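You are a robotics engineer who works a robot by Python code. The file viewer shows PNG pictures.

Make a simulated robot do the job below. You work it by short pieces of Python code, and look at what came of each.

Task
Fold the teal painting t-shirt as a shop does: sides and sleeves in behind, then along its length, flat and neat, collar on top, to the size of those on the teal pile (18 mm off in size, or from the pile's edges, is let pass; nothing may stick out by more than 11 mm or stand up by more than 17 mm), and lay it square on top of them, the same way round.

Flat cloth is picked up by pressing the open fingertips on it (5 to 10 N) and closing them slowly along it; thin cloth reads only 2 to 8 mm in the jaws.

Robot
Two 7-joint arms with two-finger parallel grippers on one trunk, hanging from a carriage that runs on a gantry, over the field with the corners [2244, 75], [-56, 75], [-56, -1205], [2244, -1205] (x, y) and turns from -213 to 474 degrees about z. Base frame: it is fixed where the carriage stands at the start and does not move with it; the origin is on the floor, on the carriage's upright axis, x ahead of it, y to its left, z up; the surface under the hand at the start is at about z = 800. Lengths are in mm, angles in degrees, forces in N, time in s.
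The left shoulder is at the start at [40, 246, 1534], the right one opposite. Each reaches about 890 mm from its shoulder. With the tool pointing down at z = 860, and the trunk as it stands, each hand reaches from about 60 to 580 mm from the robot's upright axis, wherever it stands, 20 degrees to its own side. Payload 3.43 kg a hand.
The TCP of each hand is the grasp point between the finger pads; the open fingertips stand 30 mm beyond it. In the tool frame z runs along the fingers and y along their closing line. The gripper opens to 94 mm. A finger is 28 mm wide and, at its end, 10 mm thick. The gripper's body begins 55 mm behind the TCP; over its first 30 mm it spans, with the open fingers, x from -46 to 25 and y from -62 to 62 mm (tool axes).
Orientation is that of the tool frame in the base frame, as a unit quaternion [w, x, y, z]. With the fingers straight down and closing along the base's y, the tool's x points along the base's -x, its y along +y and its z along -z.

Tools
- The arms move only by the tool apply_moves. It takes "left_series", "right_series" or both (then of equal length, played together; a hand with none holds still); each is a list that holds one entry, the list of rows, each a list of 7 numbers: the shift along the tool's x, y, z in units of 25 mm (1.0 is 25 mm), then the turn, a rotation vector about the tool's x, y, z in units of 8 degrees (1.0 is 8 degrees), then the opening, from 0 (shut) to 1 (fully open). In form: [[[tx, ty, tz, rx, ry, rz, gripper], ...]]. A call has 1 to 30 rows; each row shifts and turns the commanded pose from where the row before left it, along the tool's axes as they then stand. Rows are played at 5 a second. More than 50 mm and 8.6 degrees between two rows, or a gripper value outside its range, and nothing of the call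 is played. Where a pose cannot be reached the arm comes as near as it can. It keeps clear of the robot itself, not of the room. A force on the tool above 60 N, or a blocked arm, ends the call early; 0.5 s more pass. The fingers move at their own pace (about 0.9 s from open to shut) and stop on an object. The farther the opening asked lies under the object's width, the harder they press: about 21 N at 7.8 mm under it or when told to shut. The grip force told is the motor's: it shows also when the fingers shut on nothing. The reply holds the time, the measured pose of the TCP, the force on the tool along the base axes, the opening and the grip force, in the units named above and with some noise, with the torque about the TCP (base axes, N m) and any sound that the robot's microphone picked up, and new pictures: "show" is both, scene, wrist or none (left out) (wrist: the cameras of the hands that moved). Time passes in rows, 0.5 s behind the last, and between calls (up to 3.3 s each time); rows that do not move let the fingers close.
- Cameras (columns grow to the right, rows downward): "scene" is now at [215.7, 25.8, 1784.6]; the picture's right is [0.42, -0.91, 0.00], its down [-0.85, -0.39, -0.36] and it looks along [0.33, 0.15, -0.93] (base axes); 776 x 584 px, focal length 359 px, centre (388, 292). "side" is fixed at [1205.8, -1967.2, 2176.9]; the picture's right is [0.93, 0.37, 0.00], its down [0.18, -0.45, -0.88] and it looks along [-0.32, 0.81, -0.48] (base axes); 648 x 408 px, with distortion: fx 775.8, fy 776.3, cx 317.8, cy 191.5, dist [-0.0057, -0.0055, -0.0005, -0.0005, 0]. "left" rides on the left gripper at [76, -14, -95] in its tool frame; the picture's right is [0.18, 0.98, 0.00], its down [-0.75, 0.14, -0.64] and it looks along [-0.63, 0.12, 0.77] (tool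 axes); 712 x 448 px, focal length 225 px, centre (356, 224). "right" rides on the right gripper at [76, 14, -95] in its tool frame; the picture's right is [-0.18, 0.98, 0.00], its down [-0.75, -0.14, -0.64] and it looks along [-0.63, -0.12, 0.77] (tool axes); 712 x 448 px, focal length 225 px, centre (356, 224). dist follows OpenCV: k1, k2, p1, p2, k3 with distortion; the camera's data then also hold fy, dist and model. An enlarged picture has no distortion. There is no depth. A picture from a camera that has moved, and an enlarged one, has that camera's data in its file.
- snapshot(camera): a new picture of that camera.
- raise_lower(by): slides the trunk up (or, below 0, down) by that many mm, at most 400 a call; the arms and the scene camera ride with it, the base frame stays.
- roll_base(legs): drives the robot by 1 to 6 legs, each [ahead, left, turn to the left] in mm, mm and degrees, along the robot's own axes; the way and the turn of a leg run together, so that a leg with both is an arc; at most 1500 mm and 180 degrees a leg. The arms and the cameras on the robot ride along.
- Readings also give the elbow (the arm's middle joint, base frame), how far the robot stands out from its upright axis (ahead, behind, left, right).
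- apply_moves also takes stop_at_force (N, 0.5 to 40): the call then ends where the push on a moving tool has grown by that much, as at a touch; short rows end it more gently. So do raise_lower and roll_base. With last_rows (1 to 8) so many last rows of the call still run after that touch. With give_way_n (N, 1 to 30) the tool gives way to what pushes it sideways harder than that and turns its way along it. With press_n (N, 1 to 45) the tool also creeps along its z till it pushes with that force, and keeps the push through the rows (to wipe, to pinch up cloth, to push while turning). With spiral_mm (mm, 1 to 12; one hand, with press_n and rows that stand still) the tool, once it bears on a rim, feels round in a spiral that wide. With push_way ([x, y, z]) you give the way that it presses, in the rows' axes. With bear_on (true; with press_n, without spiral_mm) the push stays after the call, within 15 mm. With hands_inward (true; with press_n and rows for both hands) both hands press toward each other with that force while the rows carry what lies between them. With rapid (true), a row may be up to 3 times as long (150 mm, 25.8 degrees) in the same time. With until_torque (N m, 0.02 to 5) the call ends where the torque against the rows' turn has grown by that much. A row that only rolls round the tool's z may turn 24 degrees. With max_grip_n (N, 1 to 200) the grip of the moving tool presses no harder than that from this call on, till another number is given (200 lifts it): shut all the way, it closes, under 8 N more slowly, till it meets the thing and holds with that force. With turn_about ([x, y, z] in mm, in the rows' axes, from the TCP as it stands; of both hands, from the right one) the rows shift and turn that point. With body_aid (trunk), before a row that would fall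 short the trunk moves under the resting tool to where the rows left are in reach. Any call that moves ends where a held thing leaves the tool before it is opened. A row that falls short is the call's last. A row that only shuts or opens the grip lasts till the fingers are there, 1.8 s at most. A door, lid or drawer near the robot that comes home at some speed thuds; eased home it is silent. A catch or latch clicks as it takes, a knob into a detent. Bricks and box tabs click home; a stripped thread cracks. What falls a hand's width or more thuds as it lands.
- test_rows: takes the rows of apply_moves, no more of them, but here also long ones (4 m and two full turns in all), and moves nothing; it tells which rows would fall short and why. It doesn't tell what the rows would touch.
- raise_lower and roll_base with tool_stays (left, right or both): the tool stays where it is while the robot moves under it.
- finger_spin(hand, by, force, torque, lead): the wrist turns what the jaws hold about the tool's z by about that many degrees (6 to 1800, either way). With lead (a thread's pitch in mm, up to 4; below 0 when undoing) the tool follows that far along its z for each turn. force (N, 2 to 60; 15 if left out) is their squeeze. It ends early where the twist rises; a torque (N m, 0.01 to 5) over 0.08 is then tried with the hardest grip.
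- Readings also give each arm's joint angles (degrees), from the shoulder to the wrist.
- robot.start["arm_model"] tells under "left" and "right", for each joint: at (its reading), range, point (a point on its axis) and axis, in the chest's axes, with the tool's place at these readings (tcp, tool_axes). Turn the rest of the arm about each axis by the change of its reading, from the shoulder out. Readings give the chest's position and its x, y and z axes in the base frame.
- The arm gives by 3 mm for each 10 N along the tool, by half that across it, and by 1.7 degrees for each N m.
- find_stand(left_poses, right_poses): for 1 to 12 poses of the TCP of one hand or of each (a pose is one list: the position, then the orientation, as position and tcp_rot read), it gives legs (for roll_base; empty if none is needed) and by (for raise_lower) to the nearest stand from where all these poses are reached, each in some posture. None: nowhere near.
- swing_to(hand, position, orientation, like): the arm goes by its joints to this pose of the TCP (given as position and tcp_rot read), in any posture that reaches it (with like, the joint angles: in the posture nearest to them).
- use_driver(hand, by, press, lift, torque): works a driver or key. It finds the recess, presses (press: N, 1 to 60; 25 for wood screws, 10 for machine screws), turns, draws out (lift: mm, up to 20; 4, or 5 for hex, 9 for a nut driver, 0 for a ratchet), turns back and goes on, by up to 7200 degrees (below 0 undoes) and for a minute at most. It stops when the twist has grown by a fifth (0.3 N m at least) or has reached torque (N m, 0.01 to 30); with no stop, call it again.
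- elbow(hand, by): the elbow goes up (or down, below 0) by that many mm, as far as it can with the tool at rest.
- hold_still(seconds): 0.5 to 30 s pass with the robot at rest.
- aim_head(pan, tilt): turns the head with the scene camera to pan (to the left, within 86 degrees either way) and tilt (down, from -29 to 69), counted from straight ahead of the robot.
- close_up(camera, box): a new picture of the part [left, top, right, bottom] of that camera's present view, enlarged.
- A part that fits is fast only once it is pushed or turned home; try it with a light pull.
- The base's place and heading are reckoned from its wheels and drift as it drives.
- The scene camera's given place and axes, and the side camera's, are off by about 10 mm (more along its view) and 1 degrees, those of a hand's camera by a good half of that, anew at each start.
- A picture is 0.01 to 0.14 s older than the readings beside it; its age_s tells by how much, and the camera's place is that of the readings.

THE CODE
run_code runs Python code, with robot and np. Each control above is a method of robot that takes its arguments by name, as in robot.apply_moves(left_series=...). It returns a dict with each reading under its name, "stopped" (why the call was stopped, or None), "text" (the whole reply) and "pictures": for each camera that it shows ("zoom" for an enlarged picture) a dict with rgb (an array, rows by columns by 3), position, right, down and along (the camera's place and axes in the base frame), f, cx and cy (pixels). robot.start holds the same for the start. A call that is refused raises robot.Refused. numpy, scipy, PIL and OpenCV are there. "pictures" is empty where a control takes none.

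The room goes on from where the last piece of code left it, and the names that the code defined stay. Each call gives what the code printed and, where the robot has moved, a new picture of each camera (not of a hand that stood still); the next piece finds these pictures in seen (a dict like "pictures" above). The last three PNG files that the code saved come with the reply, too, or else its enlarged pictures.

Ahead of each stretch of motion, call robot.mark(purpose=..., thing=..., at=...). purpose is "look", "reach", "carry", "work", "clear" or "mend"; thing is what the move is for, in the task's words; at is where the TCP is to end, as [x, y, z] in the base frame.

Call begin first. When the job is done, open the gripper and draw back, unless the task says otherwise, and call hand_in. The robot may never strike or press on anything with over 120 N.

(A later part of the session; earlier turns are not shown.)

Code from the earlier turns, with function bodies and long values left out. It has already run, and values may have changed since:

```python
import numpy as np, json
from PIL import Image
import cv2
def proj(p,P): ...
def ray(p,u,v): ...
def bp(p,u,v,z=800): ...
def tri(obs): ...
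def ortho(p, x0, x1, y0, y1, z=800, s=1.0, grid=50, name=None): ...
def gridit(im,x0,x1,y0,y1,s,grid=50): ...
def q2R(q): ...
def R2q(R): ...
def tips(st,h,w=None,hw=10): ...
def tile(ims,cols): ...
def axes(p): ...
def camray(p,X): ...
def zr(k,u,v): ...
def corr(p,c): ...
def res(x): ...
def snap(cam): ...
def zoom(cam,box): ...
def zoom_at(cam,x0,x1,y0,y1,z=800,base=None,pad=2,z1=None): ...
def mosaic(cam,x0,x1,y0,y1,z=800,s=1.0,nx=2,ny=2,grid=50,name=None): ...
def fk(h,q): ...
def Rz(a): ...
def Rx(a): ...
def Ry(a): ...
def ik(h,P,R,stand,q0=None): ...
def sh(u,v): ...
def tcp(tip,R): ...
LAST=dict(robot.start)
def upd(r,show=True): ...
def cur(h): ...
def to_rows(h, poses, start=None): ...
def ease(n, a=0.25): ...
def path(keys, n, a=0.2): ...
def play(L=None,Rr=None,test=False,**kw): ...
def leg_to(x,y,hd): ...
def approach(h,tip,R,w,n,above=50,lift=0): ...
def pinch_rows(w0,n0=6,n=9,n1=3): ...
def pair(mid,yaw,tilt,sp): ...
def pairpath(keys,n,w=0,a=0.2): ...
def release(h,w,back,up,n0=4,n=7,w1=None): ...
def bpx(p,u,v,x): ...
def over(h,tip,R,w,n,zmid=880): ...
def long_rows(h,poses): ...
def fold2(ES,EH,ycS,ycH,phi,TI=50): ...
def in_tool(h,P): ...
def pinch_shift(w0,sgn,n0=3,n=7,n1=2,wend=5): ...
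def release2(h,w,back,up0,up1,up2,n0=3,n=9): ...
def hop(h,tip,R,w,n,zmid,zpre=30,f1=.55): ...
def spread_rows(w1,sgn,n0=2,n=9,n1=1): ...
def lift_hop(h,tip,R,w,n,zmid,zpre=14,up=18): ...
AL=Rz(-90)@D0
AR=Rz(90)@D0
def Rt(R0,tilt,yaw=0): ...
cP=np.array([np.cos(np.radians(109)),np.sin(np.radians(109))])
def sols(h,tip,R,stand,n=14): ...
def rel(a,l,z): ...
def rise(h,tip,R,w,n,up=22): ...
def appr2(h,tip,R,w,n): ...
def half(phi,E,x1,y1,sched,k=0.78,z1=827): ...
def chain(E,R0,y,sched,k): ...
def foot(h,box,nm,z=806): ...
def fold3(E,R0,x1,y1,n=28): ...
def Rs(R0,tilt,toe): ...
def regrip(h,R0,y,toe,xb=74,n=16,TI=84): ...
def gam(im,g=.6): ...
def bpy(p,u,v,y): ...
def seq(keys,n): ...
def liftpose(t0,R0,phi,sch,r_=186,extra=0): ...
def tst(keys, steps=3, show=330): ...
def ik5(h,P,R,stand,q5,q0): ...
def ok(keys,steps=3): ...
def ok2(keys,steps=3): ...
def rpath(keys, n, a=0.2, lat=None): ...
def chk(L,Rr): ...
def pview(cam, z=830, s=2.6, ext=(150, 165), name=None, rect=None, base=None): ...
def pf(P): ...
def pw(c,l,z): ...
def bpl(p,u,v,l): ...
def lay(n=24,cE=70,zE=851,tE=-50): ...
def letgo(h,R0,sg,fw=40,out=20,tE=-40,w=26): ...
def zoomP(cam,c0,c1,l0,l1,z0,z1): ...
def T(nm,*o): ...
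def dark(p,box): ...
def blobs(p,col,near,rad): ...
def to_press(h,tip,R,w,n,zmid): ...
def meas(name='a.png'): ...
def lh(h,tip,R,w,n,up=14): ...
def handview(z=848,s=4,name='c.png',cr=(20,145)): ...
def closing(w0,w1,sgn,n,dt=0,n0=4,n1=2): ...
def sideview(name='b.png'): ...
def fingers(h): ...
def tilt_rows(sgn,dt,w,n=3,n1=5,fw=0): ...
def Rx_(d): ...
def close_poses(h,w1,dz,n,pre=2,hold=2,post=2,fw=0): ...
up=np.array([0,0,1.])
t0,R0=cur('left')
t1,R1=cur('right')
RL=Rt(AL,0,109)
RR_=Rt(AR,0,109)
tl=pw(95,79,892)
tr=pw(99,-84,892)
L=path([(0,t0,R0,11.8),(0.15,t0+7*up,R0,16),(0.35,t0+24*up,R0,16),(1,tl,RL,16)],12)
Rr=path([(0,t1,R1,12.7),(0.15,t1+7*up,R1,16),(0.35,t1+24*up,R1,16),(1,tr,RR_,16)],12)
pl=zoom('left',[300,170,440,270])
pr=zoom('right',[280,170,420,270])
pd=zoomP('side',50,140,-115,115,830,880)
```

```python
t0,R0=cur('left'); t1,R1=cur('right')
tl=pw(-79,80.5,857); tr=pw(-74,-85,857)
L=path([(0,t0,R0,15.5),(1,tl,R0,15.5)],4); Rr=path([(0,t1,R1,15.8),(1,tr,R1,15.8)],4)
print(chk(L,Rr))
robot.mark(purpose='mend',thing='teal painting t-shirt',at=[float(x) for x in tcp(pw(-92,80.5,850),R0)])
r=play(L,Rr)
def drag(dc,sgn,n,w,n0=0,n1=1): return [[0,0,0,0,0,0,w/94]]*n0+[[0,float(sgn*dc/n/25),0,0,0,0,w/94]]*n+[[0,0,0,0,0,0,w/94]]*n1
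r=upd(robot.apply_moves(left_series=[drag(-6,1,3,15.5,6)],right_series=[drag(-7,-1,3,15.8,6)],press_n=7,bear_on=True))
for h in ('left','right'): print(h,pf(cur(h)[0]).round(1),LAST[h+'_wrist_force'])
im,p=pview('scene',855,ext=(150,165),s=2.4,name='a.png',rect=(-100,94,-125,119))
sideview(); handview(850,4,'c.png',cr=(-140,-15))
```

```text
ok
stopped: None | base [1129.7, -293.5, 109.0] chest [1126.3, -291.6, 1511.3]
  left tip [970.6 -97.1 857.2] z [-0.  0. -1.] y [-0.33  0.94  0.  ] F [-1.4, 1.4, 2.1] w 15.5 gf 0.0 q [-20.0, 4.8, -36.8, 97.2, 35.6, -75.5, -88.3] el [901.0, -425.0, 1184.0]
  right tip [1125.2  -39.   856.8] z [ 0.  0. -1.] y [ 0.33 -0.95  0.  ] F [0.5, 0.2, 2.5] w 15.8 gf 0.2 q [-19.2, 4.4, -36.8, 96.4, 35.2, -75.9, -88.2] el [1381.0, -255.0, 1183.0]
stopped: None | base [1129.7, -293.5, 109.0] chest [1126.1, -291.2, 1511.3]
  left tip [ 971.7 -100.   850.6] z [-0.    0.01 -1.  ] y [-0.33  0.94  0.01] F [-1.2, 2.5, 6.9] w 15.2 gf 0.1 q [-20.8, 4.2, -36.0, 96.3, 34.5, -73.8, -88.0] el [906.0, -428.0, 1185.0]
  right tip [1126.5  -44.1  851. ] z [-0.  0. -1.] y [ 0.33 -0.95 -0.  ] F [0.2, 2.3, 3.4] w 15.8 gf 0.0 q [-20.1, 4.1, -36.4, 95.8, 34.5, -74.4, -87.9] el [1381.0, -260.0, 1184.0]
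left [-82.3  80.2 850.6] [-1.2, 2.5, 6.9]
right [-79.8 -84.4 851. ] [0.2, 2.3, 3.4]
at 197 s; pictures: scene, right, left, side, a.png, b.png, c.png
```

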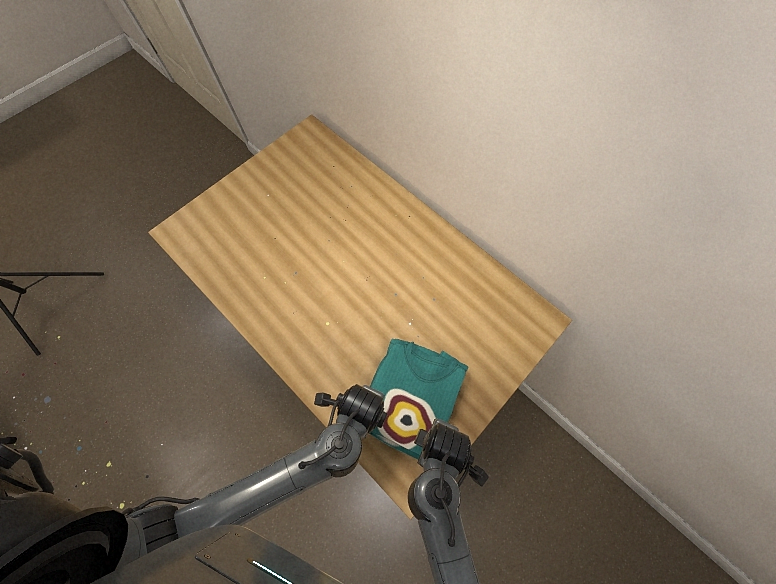

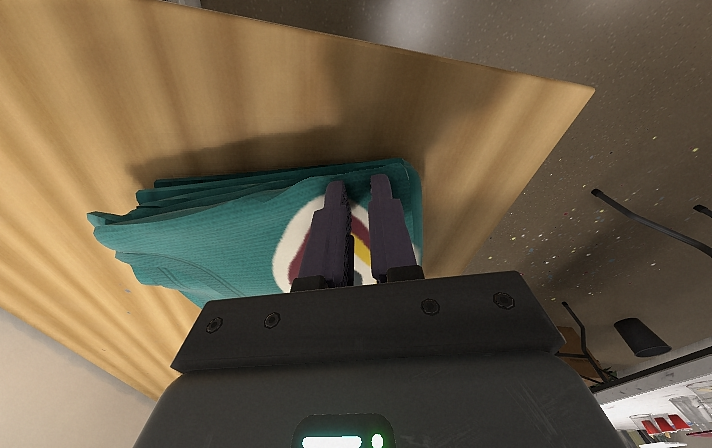

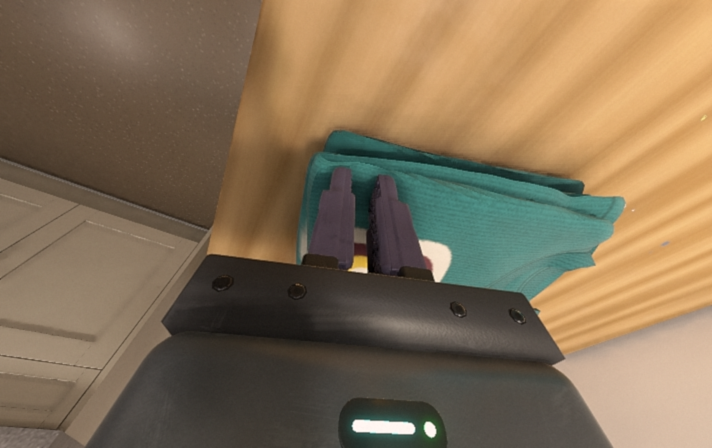

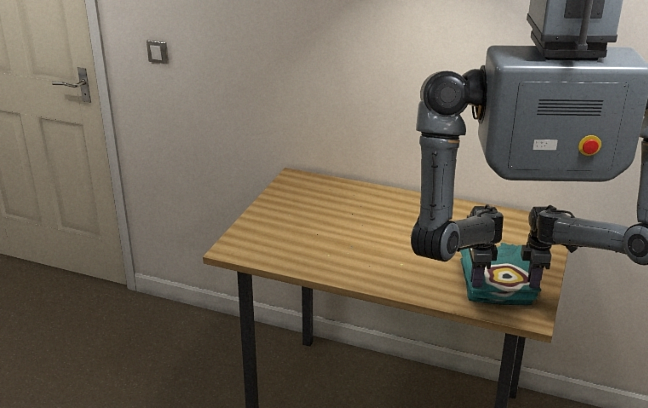

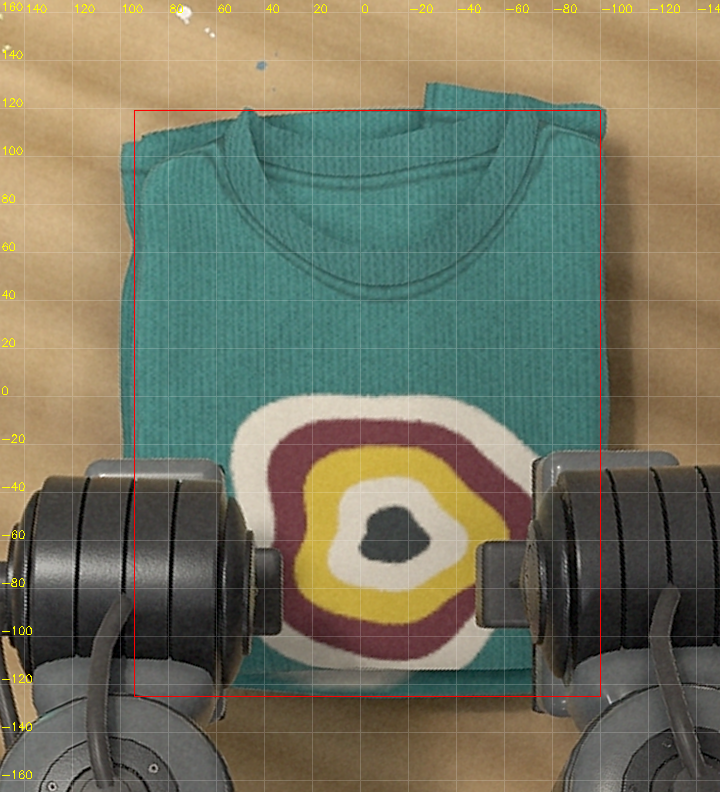

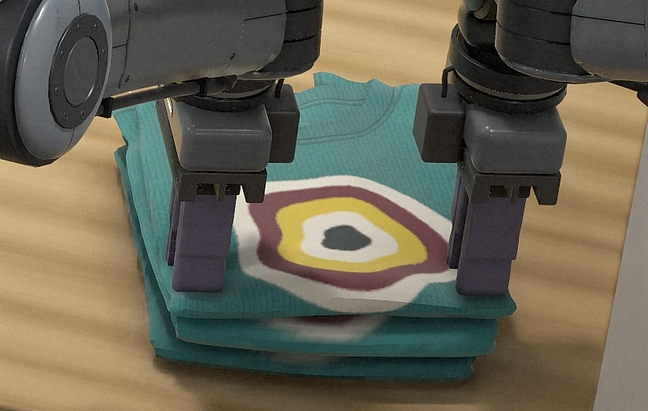

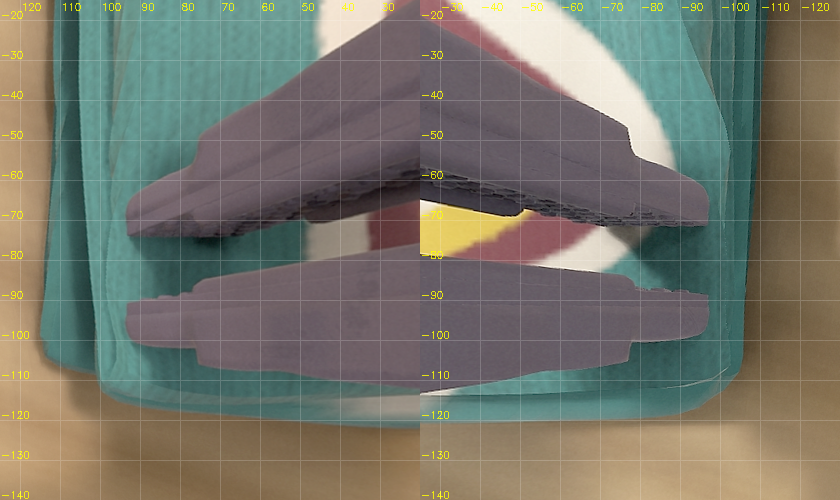

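```python
def top(): return pview('scene',855,ext=(150,165),s=4)[0]
def shift(im0,im1,c,l,h=9):
    s=4; g=lambda x:cv2.GaussianBlur(x.astype(np.float32),(0,0),1.2); r_=int((165-c)*s); k=int((150-l)*s); H=h*s; M=22*s
    T=g(im0)[r_-H:r_+H,k-H:k+H]; r0=max(0,r_-H-M); k0=max(0,k-H-M); S=g(im1)[r0:r_+H+M,k0:k+H+M]
    m=cv2.matchTemplate(S,T,cv2.TM_CCOEFF_NORMED); _,q,_,(x,y)=cv2.minMaxLoc(m); return (-(y+r0-(r_-H))/s,-(x+k0-(k-H))/s,round(q,2))
imA=top()
r=upd(robot.apply_moves(left_series=[drag(-6,1,3,15.5,5,2)],right_series=[drag(-6,-1,3,15.8,5,2)],press_n=15,bear_on=True))
for h in ('left','right'): print(h,pf(cur(h)[0]).round(1),LAST[h+'_wrist_force'])
imB=top()
for n,(c,l) in dict(flap=(130,-28),hemL=(106,99),hemR=(120,-101),print=(-50,-12),collar=(45,-8)).items(): print(n,shift(imA,imB,c,l,h=14 if n in('print','collar') else 7))
im,p=pview('scene',855,ext=(150,165),s=2.4,name='a.png',rect=(-100,94,-125,119))
handview(850,4,'c.png',cr=(-140,-15))
```

```text
stopped: None | base [1129.7, -293.4, 109.0] chest [1125.7, -290.2, 1511.4]
  left tip [ 972.5 -101.3  849.4] z [-0.    0.02 -1.  ] y [-0.33  0.94  0.02] F [-4.5, 5.2, 13.6] w 14.9 gf 0.0 q [-21.6, 4.3, -36.0, 96.4, 34.3, -72.8, -87.7] el [907.0, -432.0, 1187.0]
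  right tip [1126.8  -44.9  848.9] z [-0.01  0.01 -1.  ] y [ 0.33 -0.95 -0.01] F [-0.8, 6.4, 15.0] w 15.5 gf 0.0 q [-20.9, 3.9, -35.9, 95.8, 33.9, -73.2, -87.7] el [1382.0, -264.0, 1185.0]
left [-83.8  79.8 849.4] [-4.5, 5.2, 13.6]
right [-80.6 -84.4 848.9] [-0.8, 6.4, 15.0]
flap (-0.25, 0.25, 0.99)
hemL (-0.25, 0.0, 0.99)
hemR (-0.25, 0.0, 0.99)
print (-1.5, -0.25, 1.0)
collar (-1.75, 0.0, 0.9)
at 201 s; pictures: scene, side, a.png, c.png
```

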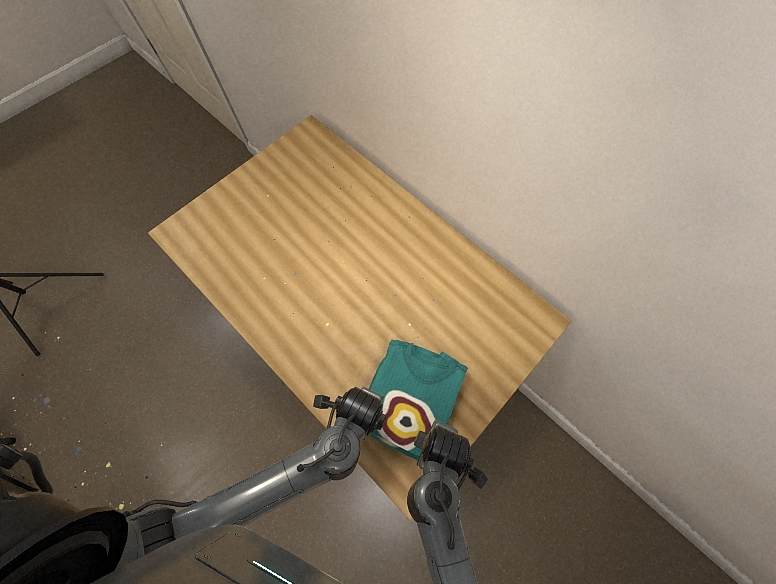

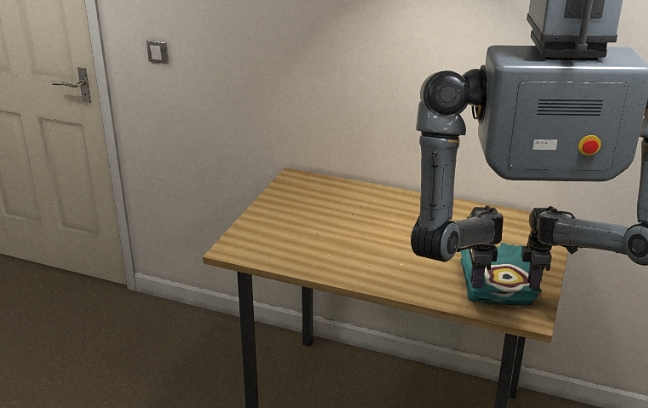

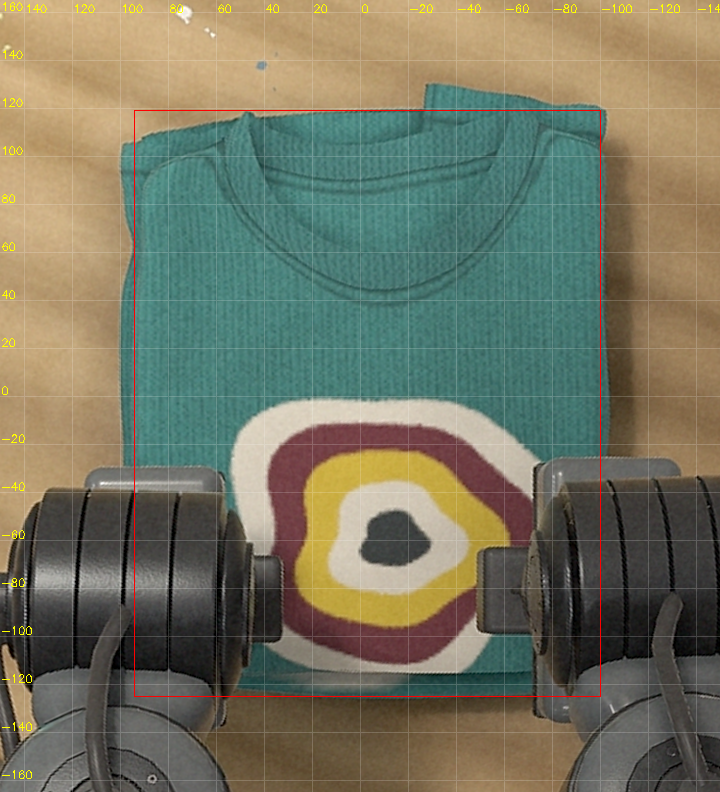

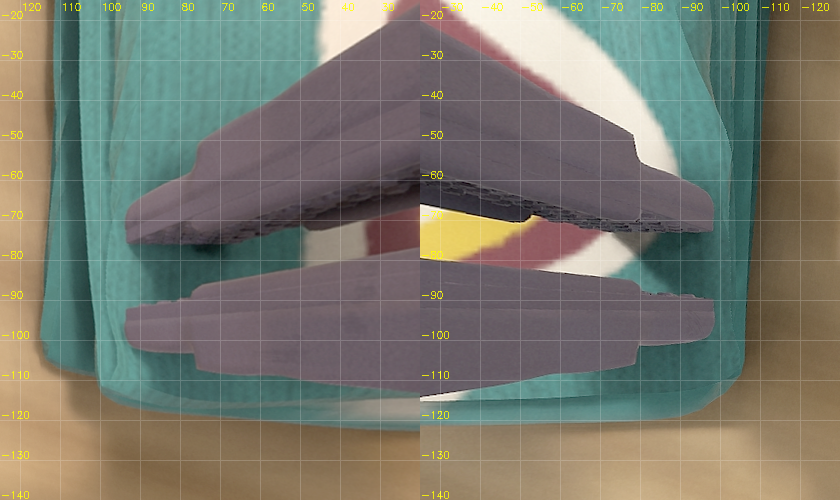

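```python
imA=top()
r=upd(robot.apply_moves(left_series=[drag(-9,1,4,15.5,0,2)],right_series=[drag(-9,-1,4,15.8,0,2)],press_n=14,bear_on=True))
for h in ('left','right'): print(h,pf(cur(h)[0]).round(1),LAST[h+'_wrist_force'])
imB=top()
for n,(c,l) in dict(flap=(130,-28),hemL=(106,99),hemR=(120,-101),print=(-52,-12),collar=(43,-8)).items(): print(n,shift(imA,imB,c,l,h=14 if n in('print','collar') else 7))
im,p=pview('scene',855,ext=(150,165),s=2.4,name='a.png',rect=(-100,94,-125,119))
handview(850,4,'c.png',cr=(-140,-15))
```

```text
stopped: None | base [1129.7, -293.5, 109.0] chest [1125.8, -290.3, 1511.4]
  left tip [ 976.1 -109.5  848.7] z [-0.    0.02 -1.  ] y [-0.33  0.94  0.02] F [-4.2, 6.4, 14.9] w 15.2 gf 0.1 q [-22.7, 4.7, -36.4, 97.1, 34.4, -72.1, -87.4] el [907.0, -439.0, 1189.0]
  right tip [1129.2  -53.   848.7] z [-0.01  0.01 -1.  ] y [ 0.32 -0.95 -0.01] F [-2.2, 6.3, 13.7] w 15.5 gf 0.0 q [-21.9, 4.5, -36.6, 96.5, 34.2, -72.6, -87.4] el [1386.9, -269.0, 1187.0]
left [-92.7  79.1 848.7] [-4.2, 6.4, 14.9]
right [-89.1 -84.  848.7] [-2.2, 6.3, 13.7]
flap (-2.25, -0.5, 0.99)
hemL (-0.25, -0.25, 0.99)
hemR (-0.25, 0.25, 0.99)
print (-7.75, 0.25, 1.0)
collar (-7.75, 0.0, 0.89)
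at 206 s; pictures: scene, right, left, side, a.png, c.png
```

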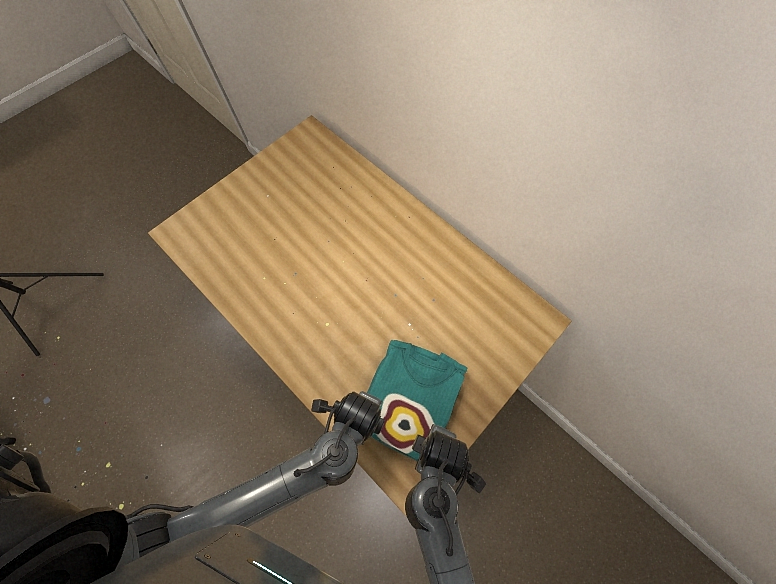

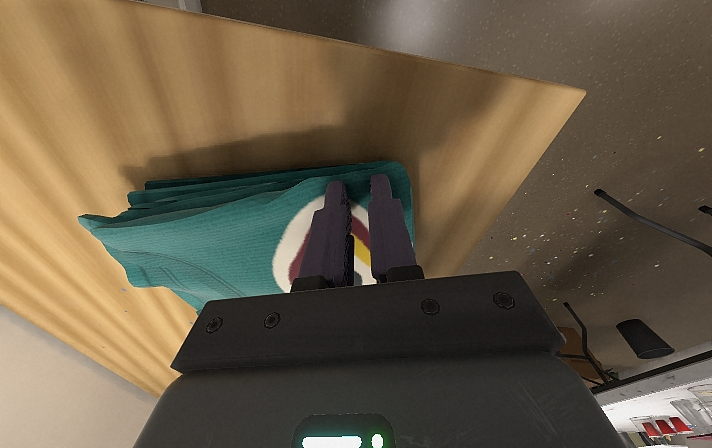

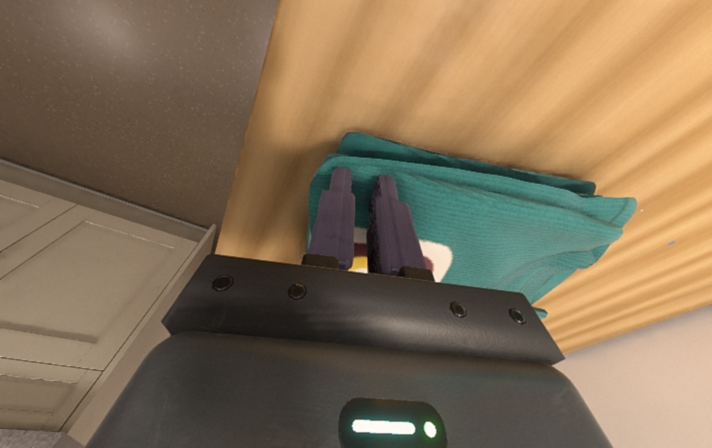

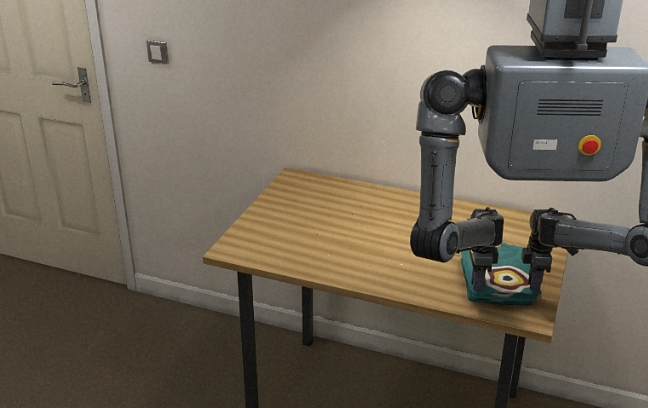

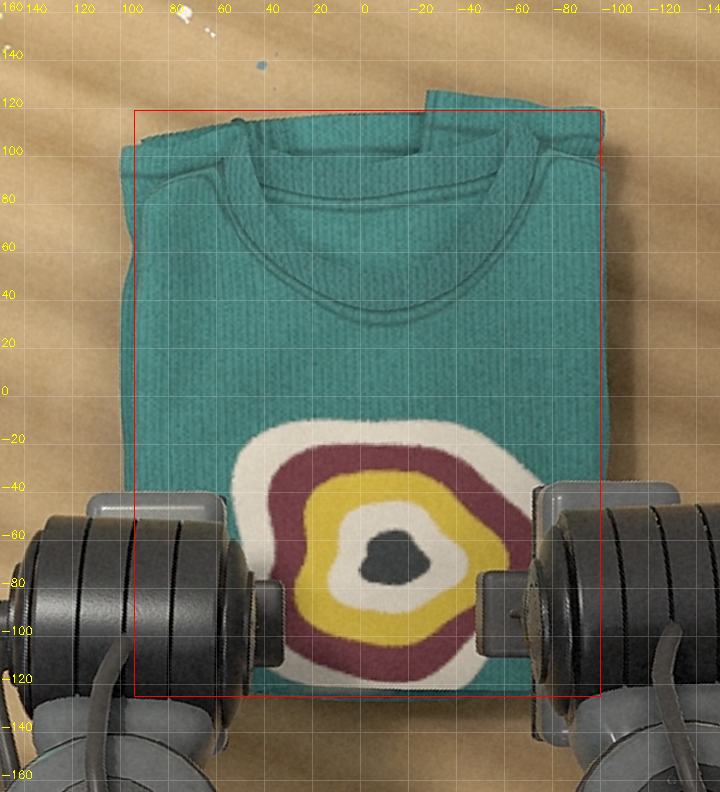

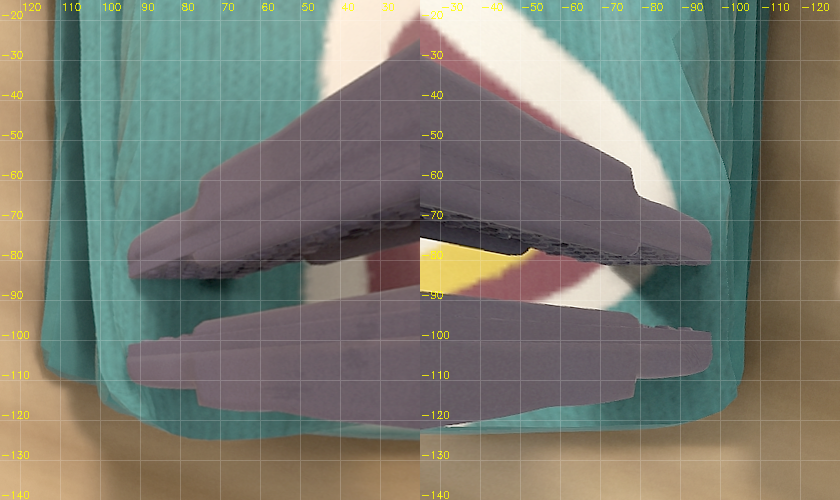

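```python
t0,R0=cur('left'); t1,R1=cur('right'); C3=np.array([*cP,0])
RL=Rt(AL,11.5,109); RR_=Rt(AR,11.5,109)
tl=pw(-115,78,868); tr=pw(-114,-83,868)
off=4.5*C3+4*up   # the commanded pose lies this far behind and below the measured one
L=path([(0,t0,R0,15.5),(0.15,t0+off,R0,15.5),(0.5,t0+off+18*up,R0,20),(1,tl+off,RL,30)],7); Rr=path([(0,t1,R1,15.8),(0.15,t1+off,R1,15.8),(0.5,t1+off+18*up,R1,20),(1,tr+off,RR_,30)],7)
fut=lambda h,R,l:[(pw(-115,l,846),R,30),(pw(-108,l,847),Rt(AL if h=='left' else AR,15,109),13),(pw(-135,l,850),Rt(AL if h=='left' else AR,15,109),13)]
print(chk(L+fut('left',RL,78),Rr+fut('right',RR_,-83)))
```

```text
ok
at 206 s; pictures: scene, side
```

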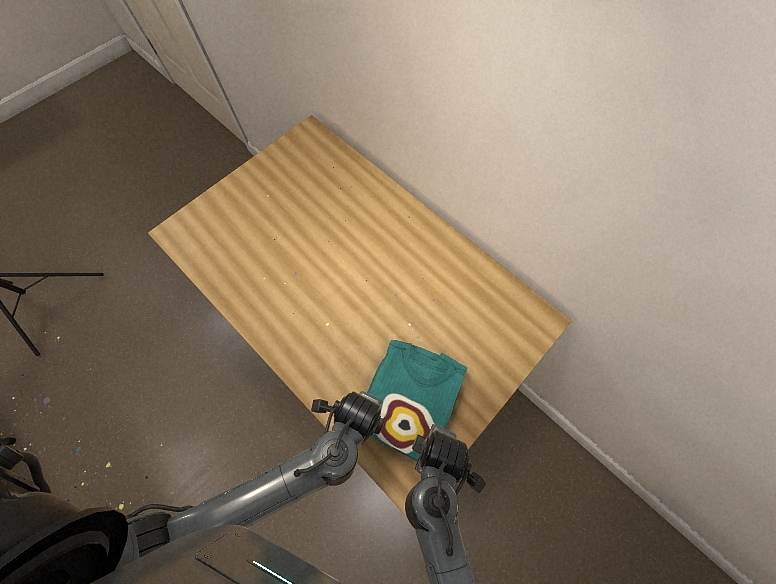

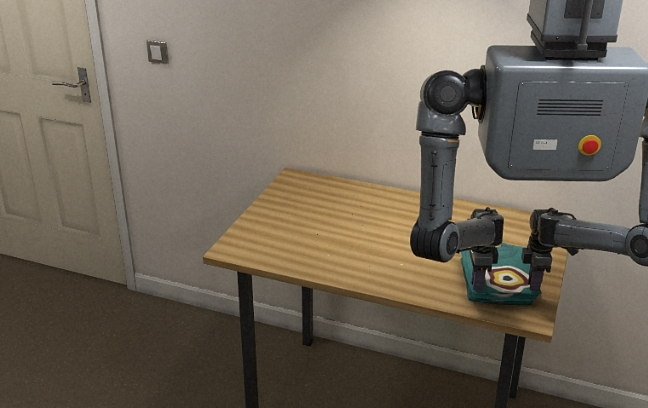

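```python
robot.mark(purpose='mend',thing='teal painting t-shirt',at=[float(x) for x in tcp(tl,RL)])
r=play(L,Rr)
for h in ('left','right'): print(h,fingers(h),LAST[h+'_wrist_force'],LAST[h+'_grip_width'])
im,p=pview('scene',855,ext=(150,165),s=2.4,name='a.png',rect=(-100,94,-125,119))
handview(850,4,'c.png',cr=(-155,-30)); sideview()
```

```text
stopped: None | base [1129.7, -293.5, 109.0] chest [1126.2, -291.6, 1511.2]
  left tip [ 983.6 -133.6  866.3] z [-0.07  0.17 -0.98] y [-0.32  0.93  0.19] F [-2.1, 2.1, -0.3] w 29.1 gf 0.1 q [-25.6, 12.9, -47.6, 103.2, 43.9, -62.4, -84.4] el [871.0, -470.0, 1200.0]
  right tip [1138.2  -78.3  866.5] z [-0.06  0.17 -0.98] y [ 0.33 -0.93 -0.18] F [0.3, 1.6, 0.9] w 28.8 gf 0.0 q [-25.3, 12.9, -47.4, 103.2, 42.6, -62.9, -83.6] el [1437.0, -274.0, 1199.0]
left (array([-98.7,  79.7, 870. ]), array([-137.1,   79.9,  862.7])) [-2.1, 2.1, -0.3] 29.1
right (array([-96.9, -84.2, 870.1]), array([-135. ,  -84.5,  862.9])) [0.3, 1.6, 0.9] 28.8
at 208 s; pictures: scene, right, left, side, a.png, c.png, b.png
```

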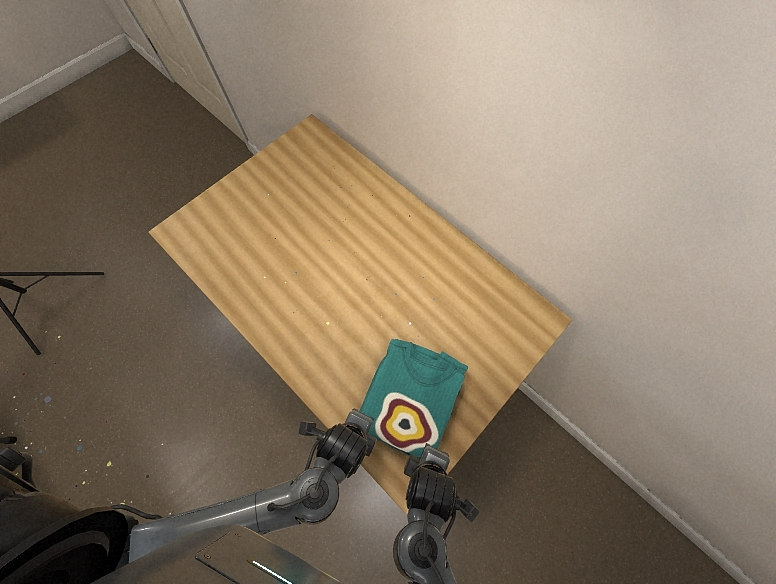

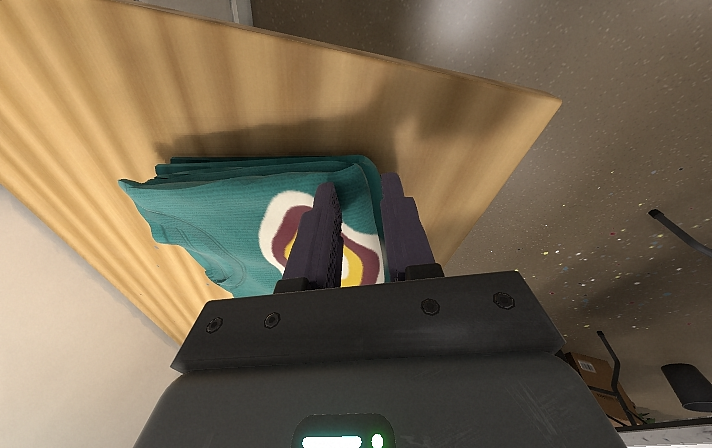

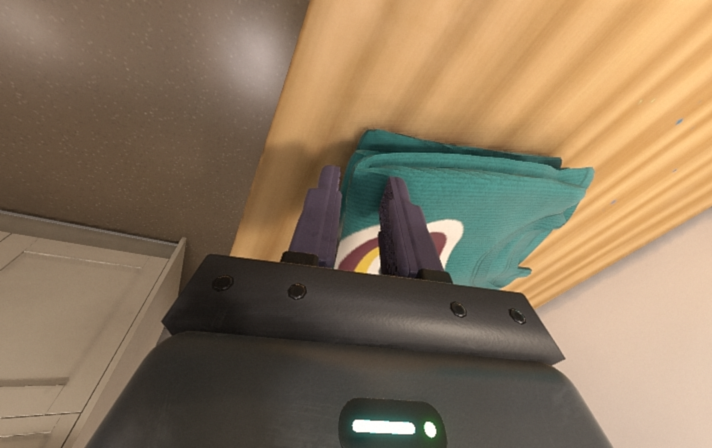

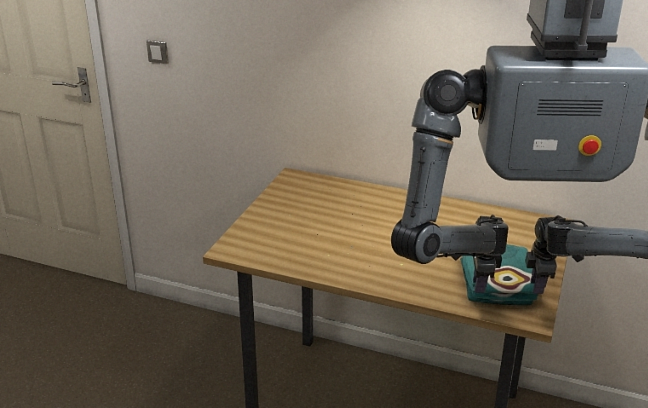

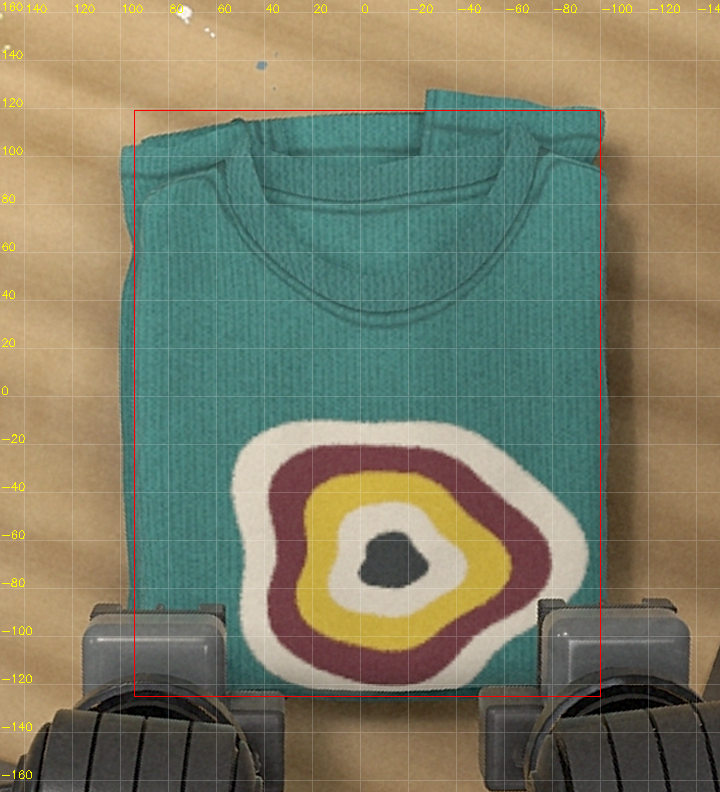

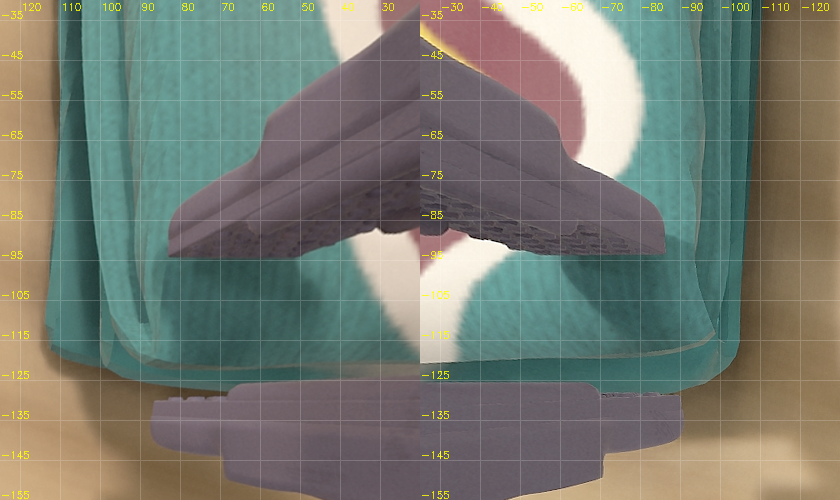

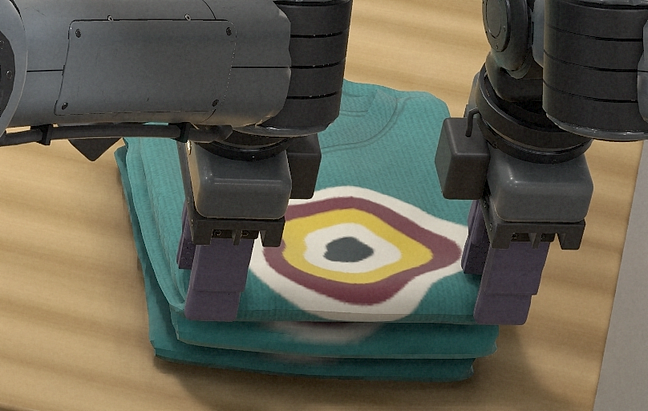

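```python
def grip_pose(h,cf,l,zf,w,tilt):
    R=Rt(AL if h=='left' else AR,tilt,109); s=1 if h=='left' else -1
    return (pw(cf,l,zf)-s*R[:,1]*(w/2+5),R,w)
def seqs(h,l,cf):
    t,R=cur(h); p0=grip_pose(h,cf,l,850.5,29,11.2)
    out=path([(0,t,R,29),(0.4,p0[0]+15*up,p0[1],29),(1,*p0)],5)+[p0]
    for w,a in ((25.5,12),(22,12.8),(18.5,13.6),(15,14.4),(11.5,15)): out.append(grip_pose(h,cf,l,850.5,w,a))
    return out+[out[-1]]*2
L=seqs('left',77,-93.5); Rr=seqs('right',-83,-92)
print(chk(L,Rr))
imA=top()
robot.mark(purpose='mend',thing='teal painting t-shirt',at=[float(x) for x in tcp(*L[-1][:2])])
r=play(L,Rr)
for h in ('left','right'): print(h,fingers(h),LAST[h+'_wrist_force'],LAST[h+'_grip_width'],LAST[h+'_finger_force'])
imB=top()
for n,(c,l) in dict(flap=(127,-28),hemL=(104,99),hemR=(119,-101),print=(-60,-12),collar=(35,-8)).items(): print(n,shift(imA,imB,c,l,h=14 if n in('print','collar') else 7))
pl=zoom('left',[290,130,440,260]); pr=zoom('right',[290,135,440,265])
Image.fromarray(np.hstack([gam(pl['rgb'],.6),gam(pr['rgb'],.6)])).save('c.png'); sideview()
```

```text
ok
stopped: None | base [1129.7, -293.5, 109.0] chest [1126.4, -291.9, 1511.8]
  left tip [ 983.  -120.4  847.7] z [-0.08  0.24 -0.97] y [-0.32  0.91  0.25] F [0.3, -2.5, 4.0] w 12.7 gf 4.2 q [-25.8, 11.4, -45.3, 98.9, 38.7, -55.5, -80.9] el [879.0, -469.0, 1199.0]
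  right tip [1132.8  -68.4  848. ] z [-0.08  0.24 -0.97] y [ 0.31 -0.92 -0.25] F [1.4, -1.4, 2.0] w 12.7 gf 4.3 q [-25.5, 11.2, -46.0, 98.6, 39.9, -55.4, -81.4] el [1428.0, -278.0, 1198.0]
left (array([-94.2,  76.1, 850.5]), array([-116.2,   76.1,  844.8])) [0.3, -2.5, 4.0] 12.7 4.2
right (array([-93.8, -82.4, 850.8]), array([-115.8,  -82.4,  845.1])) [1.4, -1.4, 2.0] 12.7 4.3
flap (0.25, -0.5, 0.99)
hemL (0.0, 0.25, 0.99)
hemR (0.25, 0.0, 0.99)
print (-1.5, 0.0, 1.0)
collar (-1.5, -0.25, 0.89)
at 210 s; pictures: scene, right, left, side, c.png, b.png
```

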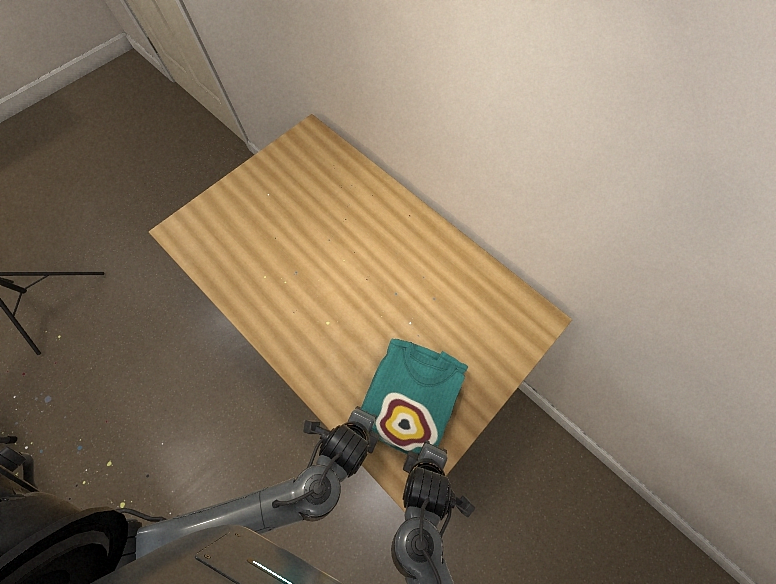

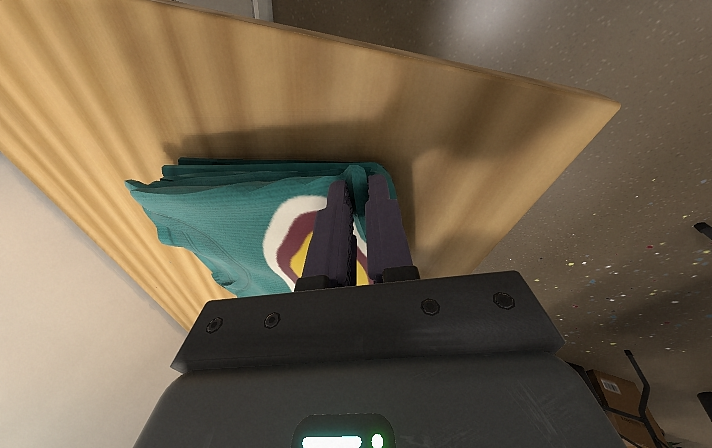

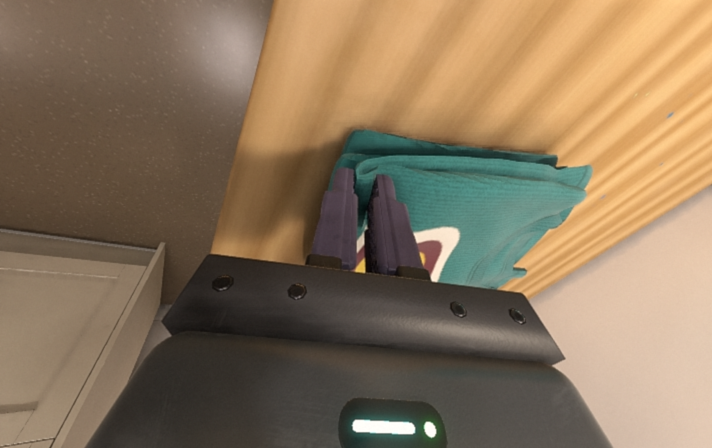

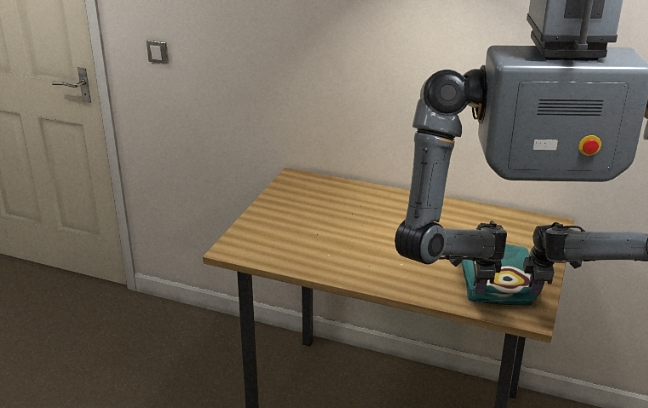

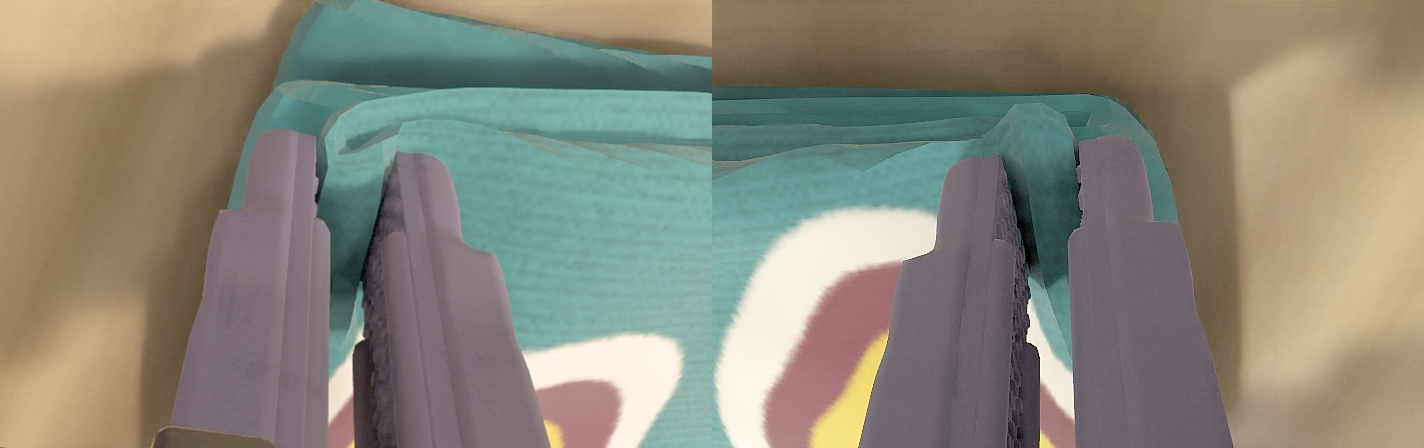

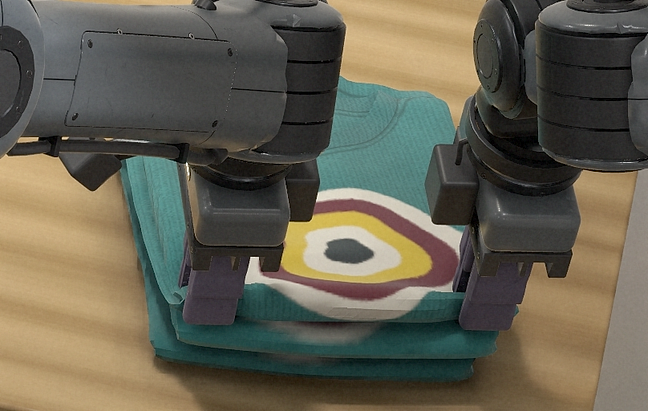

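```python
t0,R0=cur('left'); t1,R1=cur('right')
L=path([(0,t0,R0,11.5),(0.25,t0+4.5*up-1*C3,R0,11.5),(1,t0+4.5*up-17*C3,R0,11.5)],7); Rr=path([(0,t1,R1,11.5),(0.25,t1+4.5*up-1*C3,R1,11.5),(1,t1+4.5*up-19*C3,R1,11.5)],7)
imA=top()
robot.mark(purpose='mend',thing='teal painting t-shirt',at=[float(x) for x in tcp(*L[-1][:2])])
r=play(L,Rr)
for h in ('left','right'): print(h,fingers(h),LAST[h+'_wrist_force'],LAST[h+'_grip_width'],LAST[h+'_finger_force'])
imB=top()
for n,(c,l) in dict(flap=(127,-28),hemL=(104,99),hemR=(119,-101),print=(-60,-12),collar=(35,-8)).items(): print(n,shift(imA,imB,c,l,h=14 if n in('print','collar') else 7))
im,p=pview('scene',855,ext=(150,165),s=2.4,name='a.png',rect=(-100,94,-125,119))
pl=zoom('left',[290,130,440,260]); pr=zoom('right',[290,135,440,265])
Image.fromarray(np.hstack([gam(pl['rgb'],.6),gam(pr['rgb'],.6)])).save('c.png')
```

```text
stopped: stopped in row 4 (right hand): the held thing left the tool; the commanded pose is now the measured one | base [1129.7, -293.5, 109.0] chest [1126.3, -291.6, 1510.9]
  left tip [ 983.6 -123.6  851.2] z [-0.08  0.24 -0.97] y [-0.32  0.91  0.25] F [-1.4, 0.2, 0.6] w 14.6 gf 0.3 q [-26.8, 11.3, -45.2, 100.0, 40.0, -55.3, -82.5] el [881.0, -473.0, 1201.0]
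  right tip [1134.1  -71.3  852.1] z [-0.09  0.25 -0.97] y [ 0.31 -0.91 -0.26] F [-1.2, 1.0, -0.6] w 11.5 gf 0.7 q [-26.1, 11.9, -46.7, 99.8, 40.9, -55.2, -81.7] el [1433.0, -280.0, 1200.0]
left (array([-96.6,  76.6, 854.3]), array([-120.4,   76.6,  848.1])) [-1.4, 0.2, 0.6] 14.6 0.3
right (array([-97.6, -82.8, 855. ]), array([-118.4,  -82.8,  849.3])) [-1.2, 1.0, -0.6] 11.5 0.7
flap (-0.25, -0.5, 0.99)
hemL (-0.25, 0.25, 0.99)
hemR (0.0, 0.0, 0.99)
print (-2.0, 0.0, 1.0)
collar (-2.25, -0.75, 0.84)
at 212 s; pictures: scene, right, left, side, a.png, c.png
```

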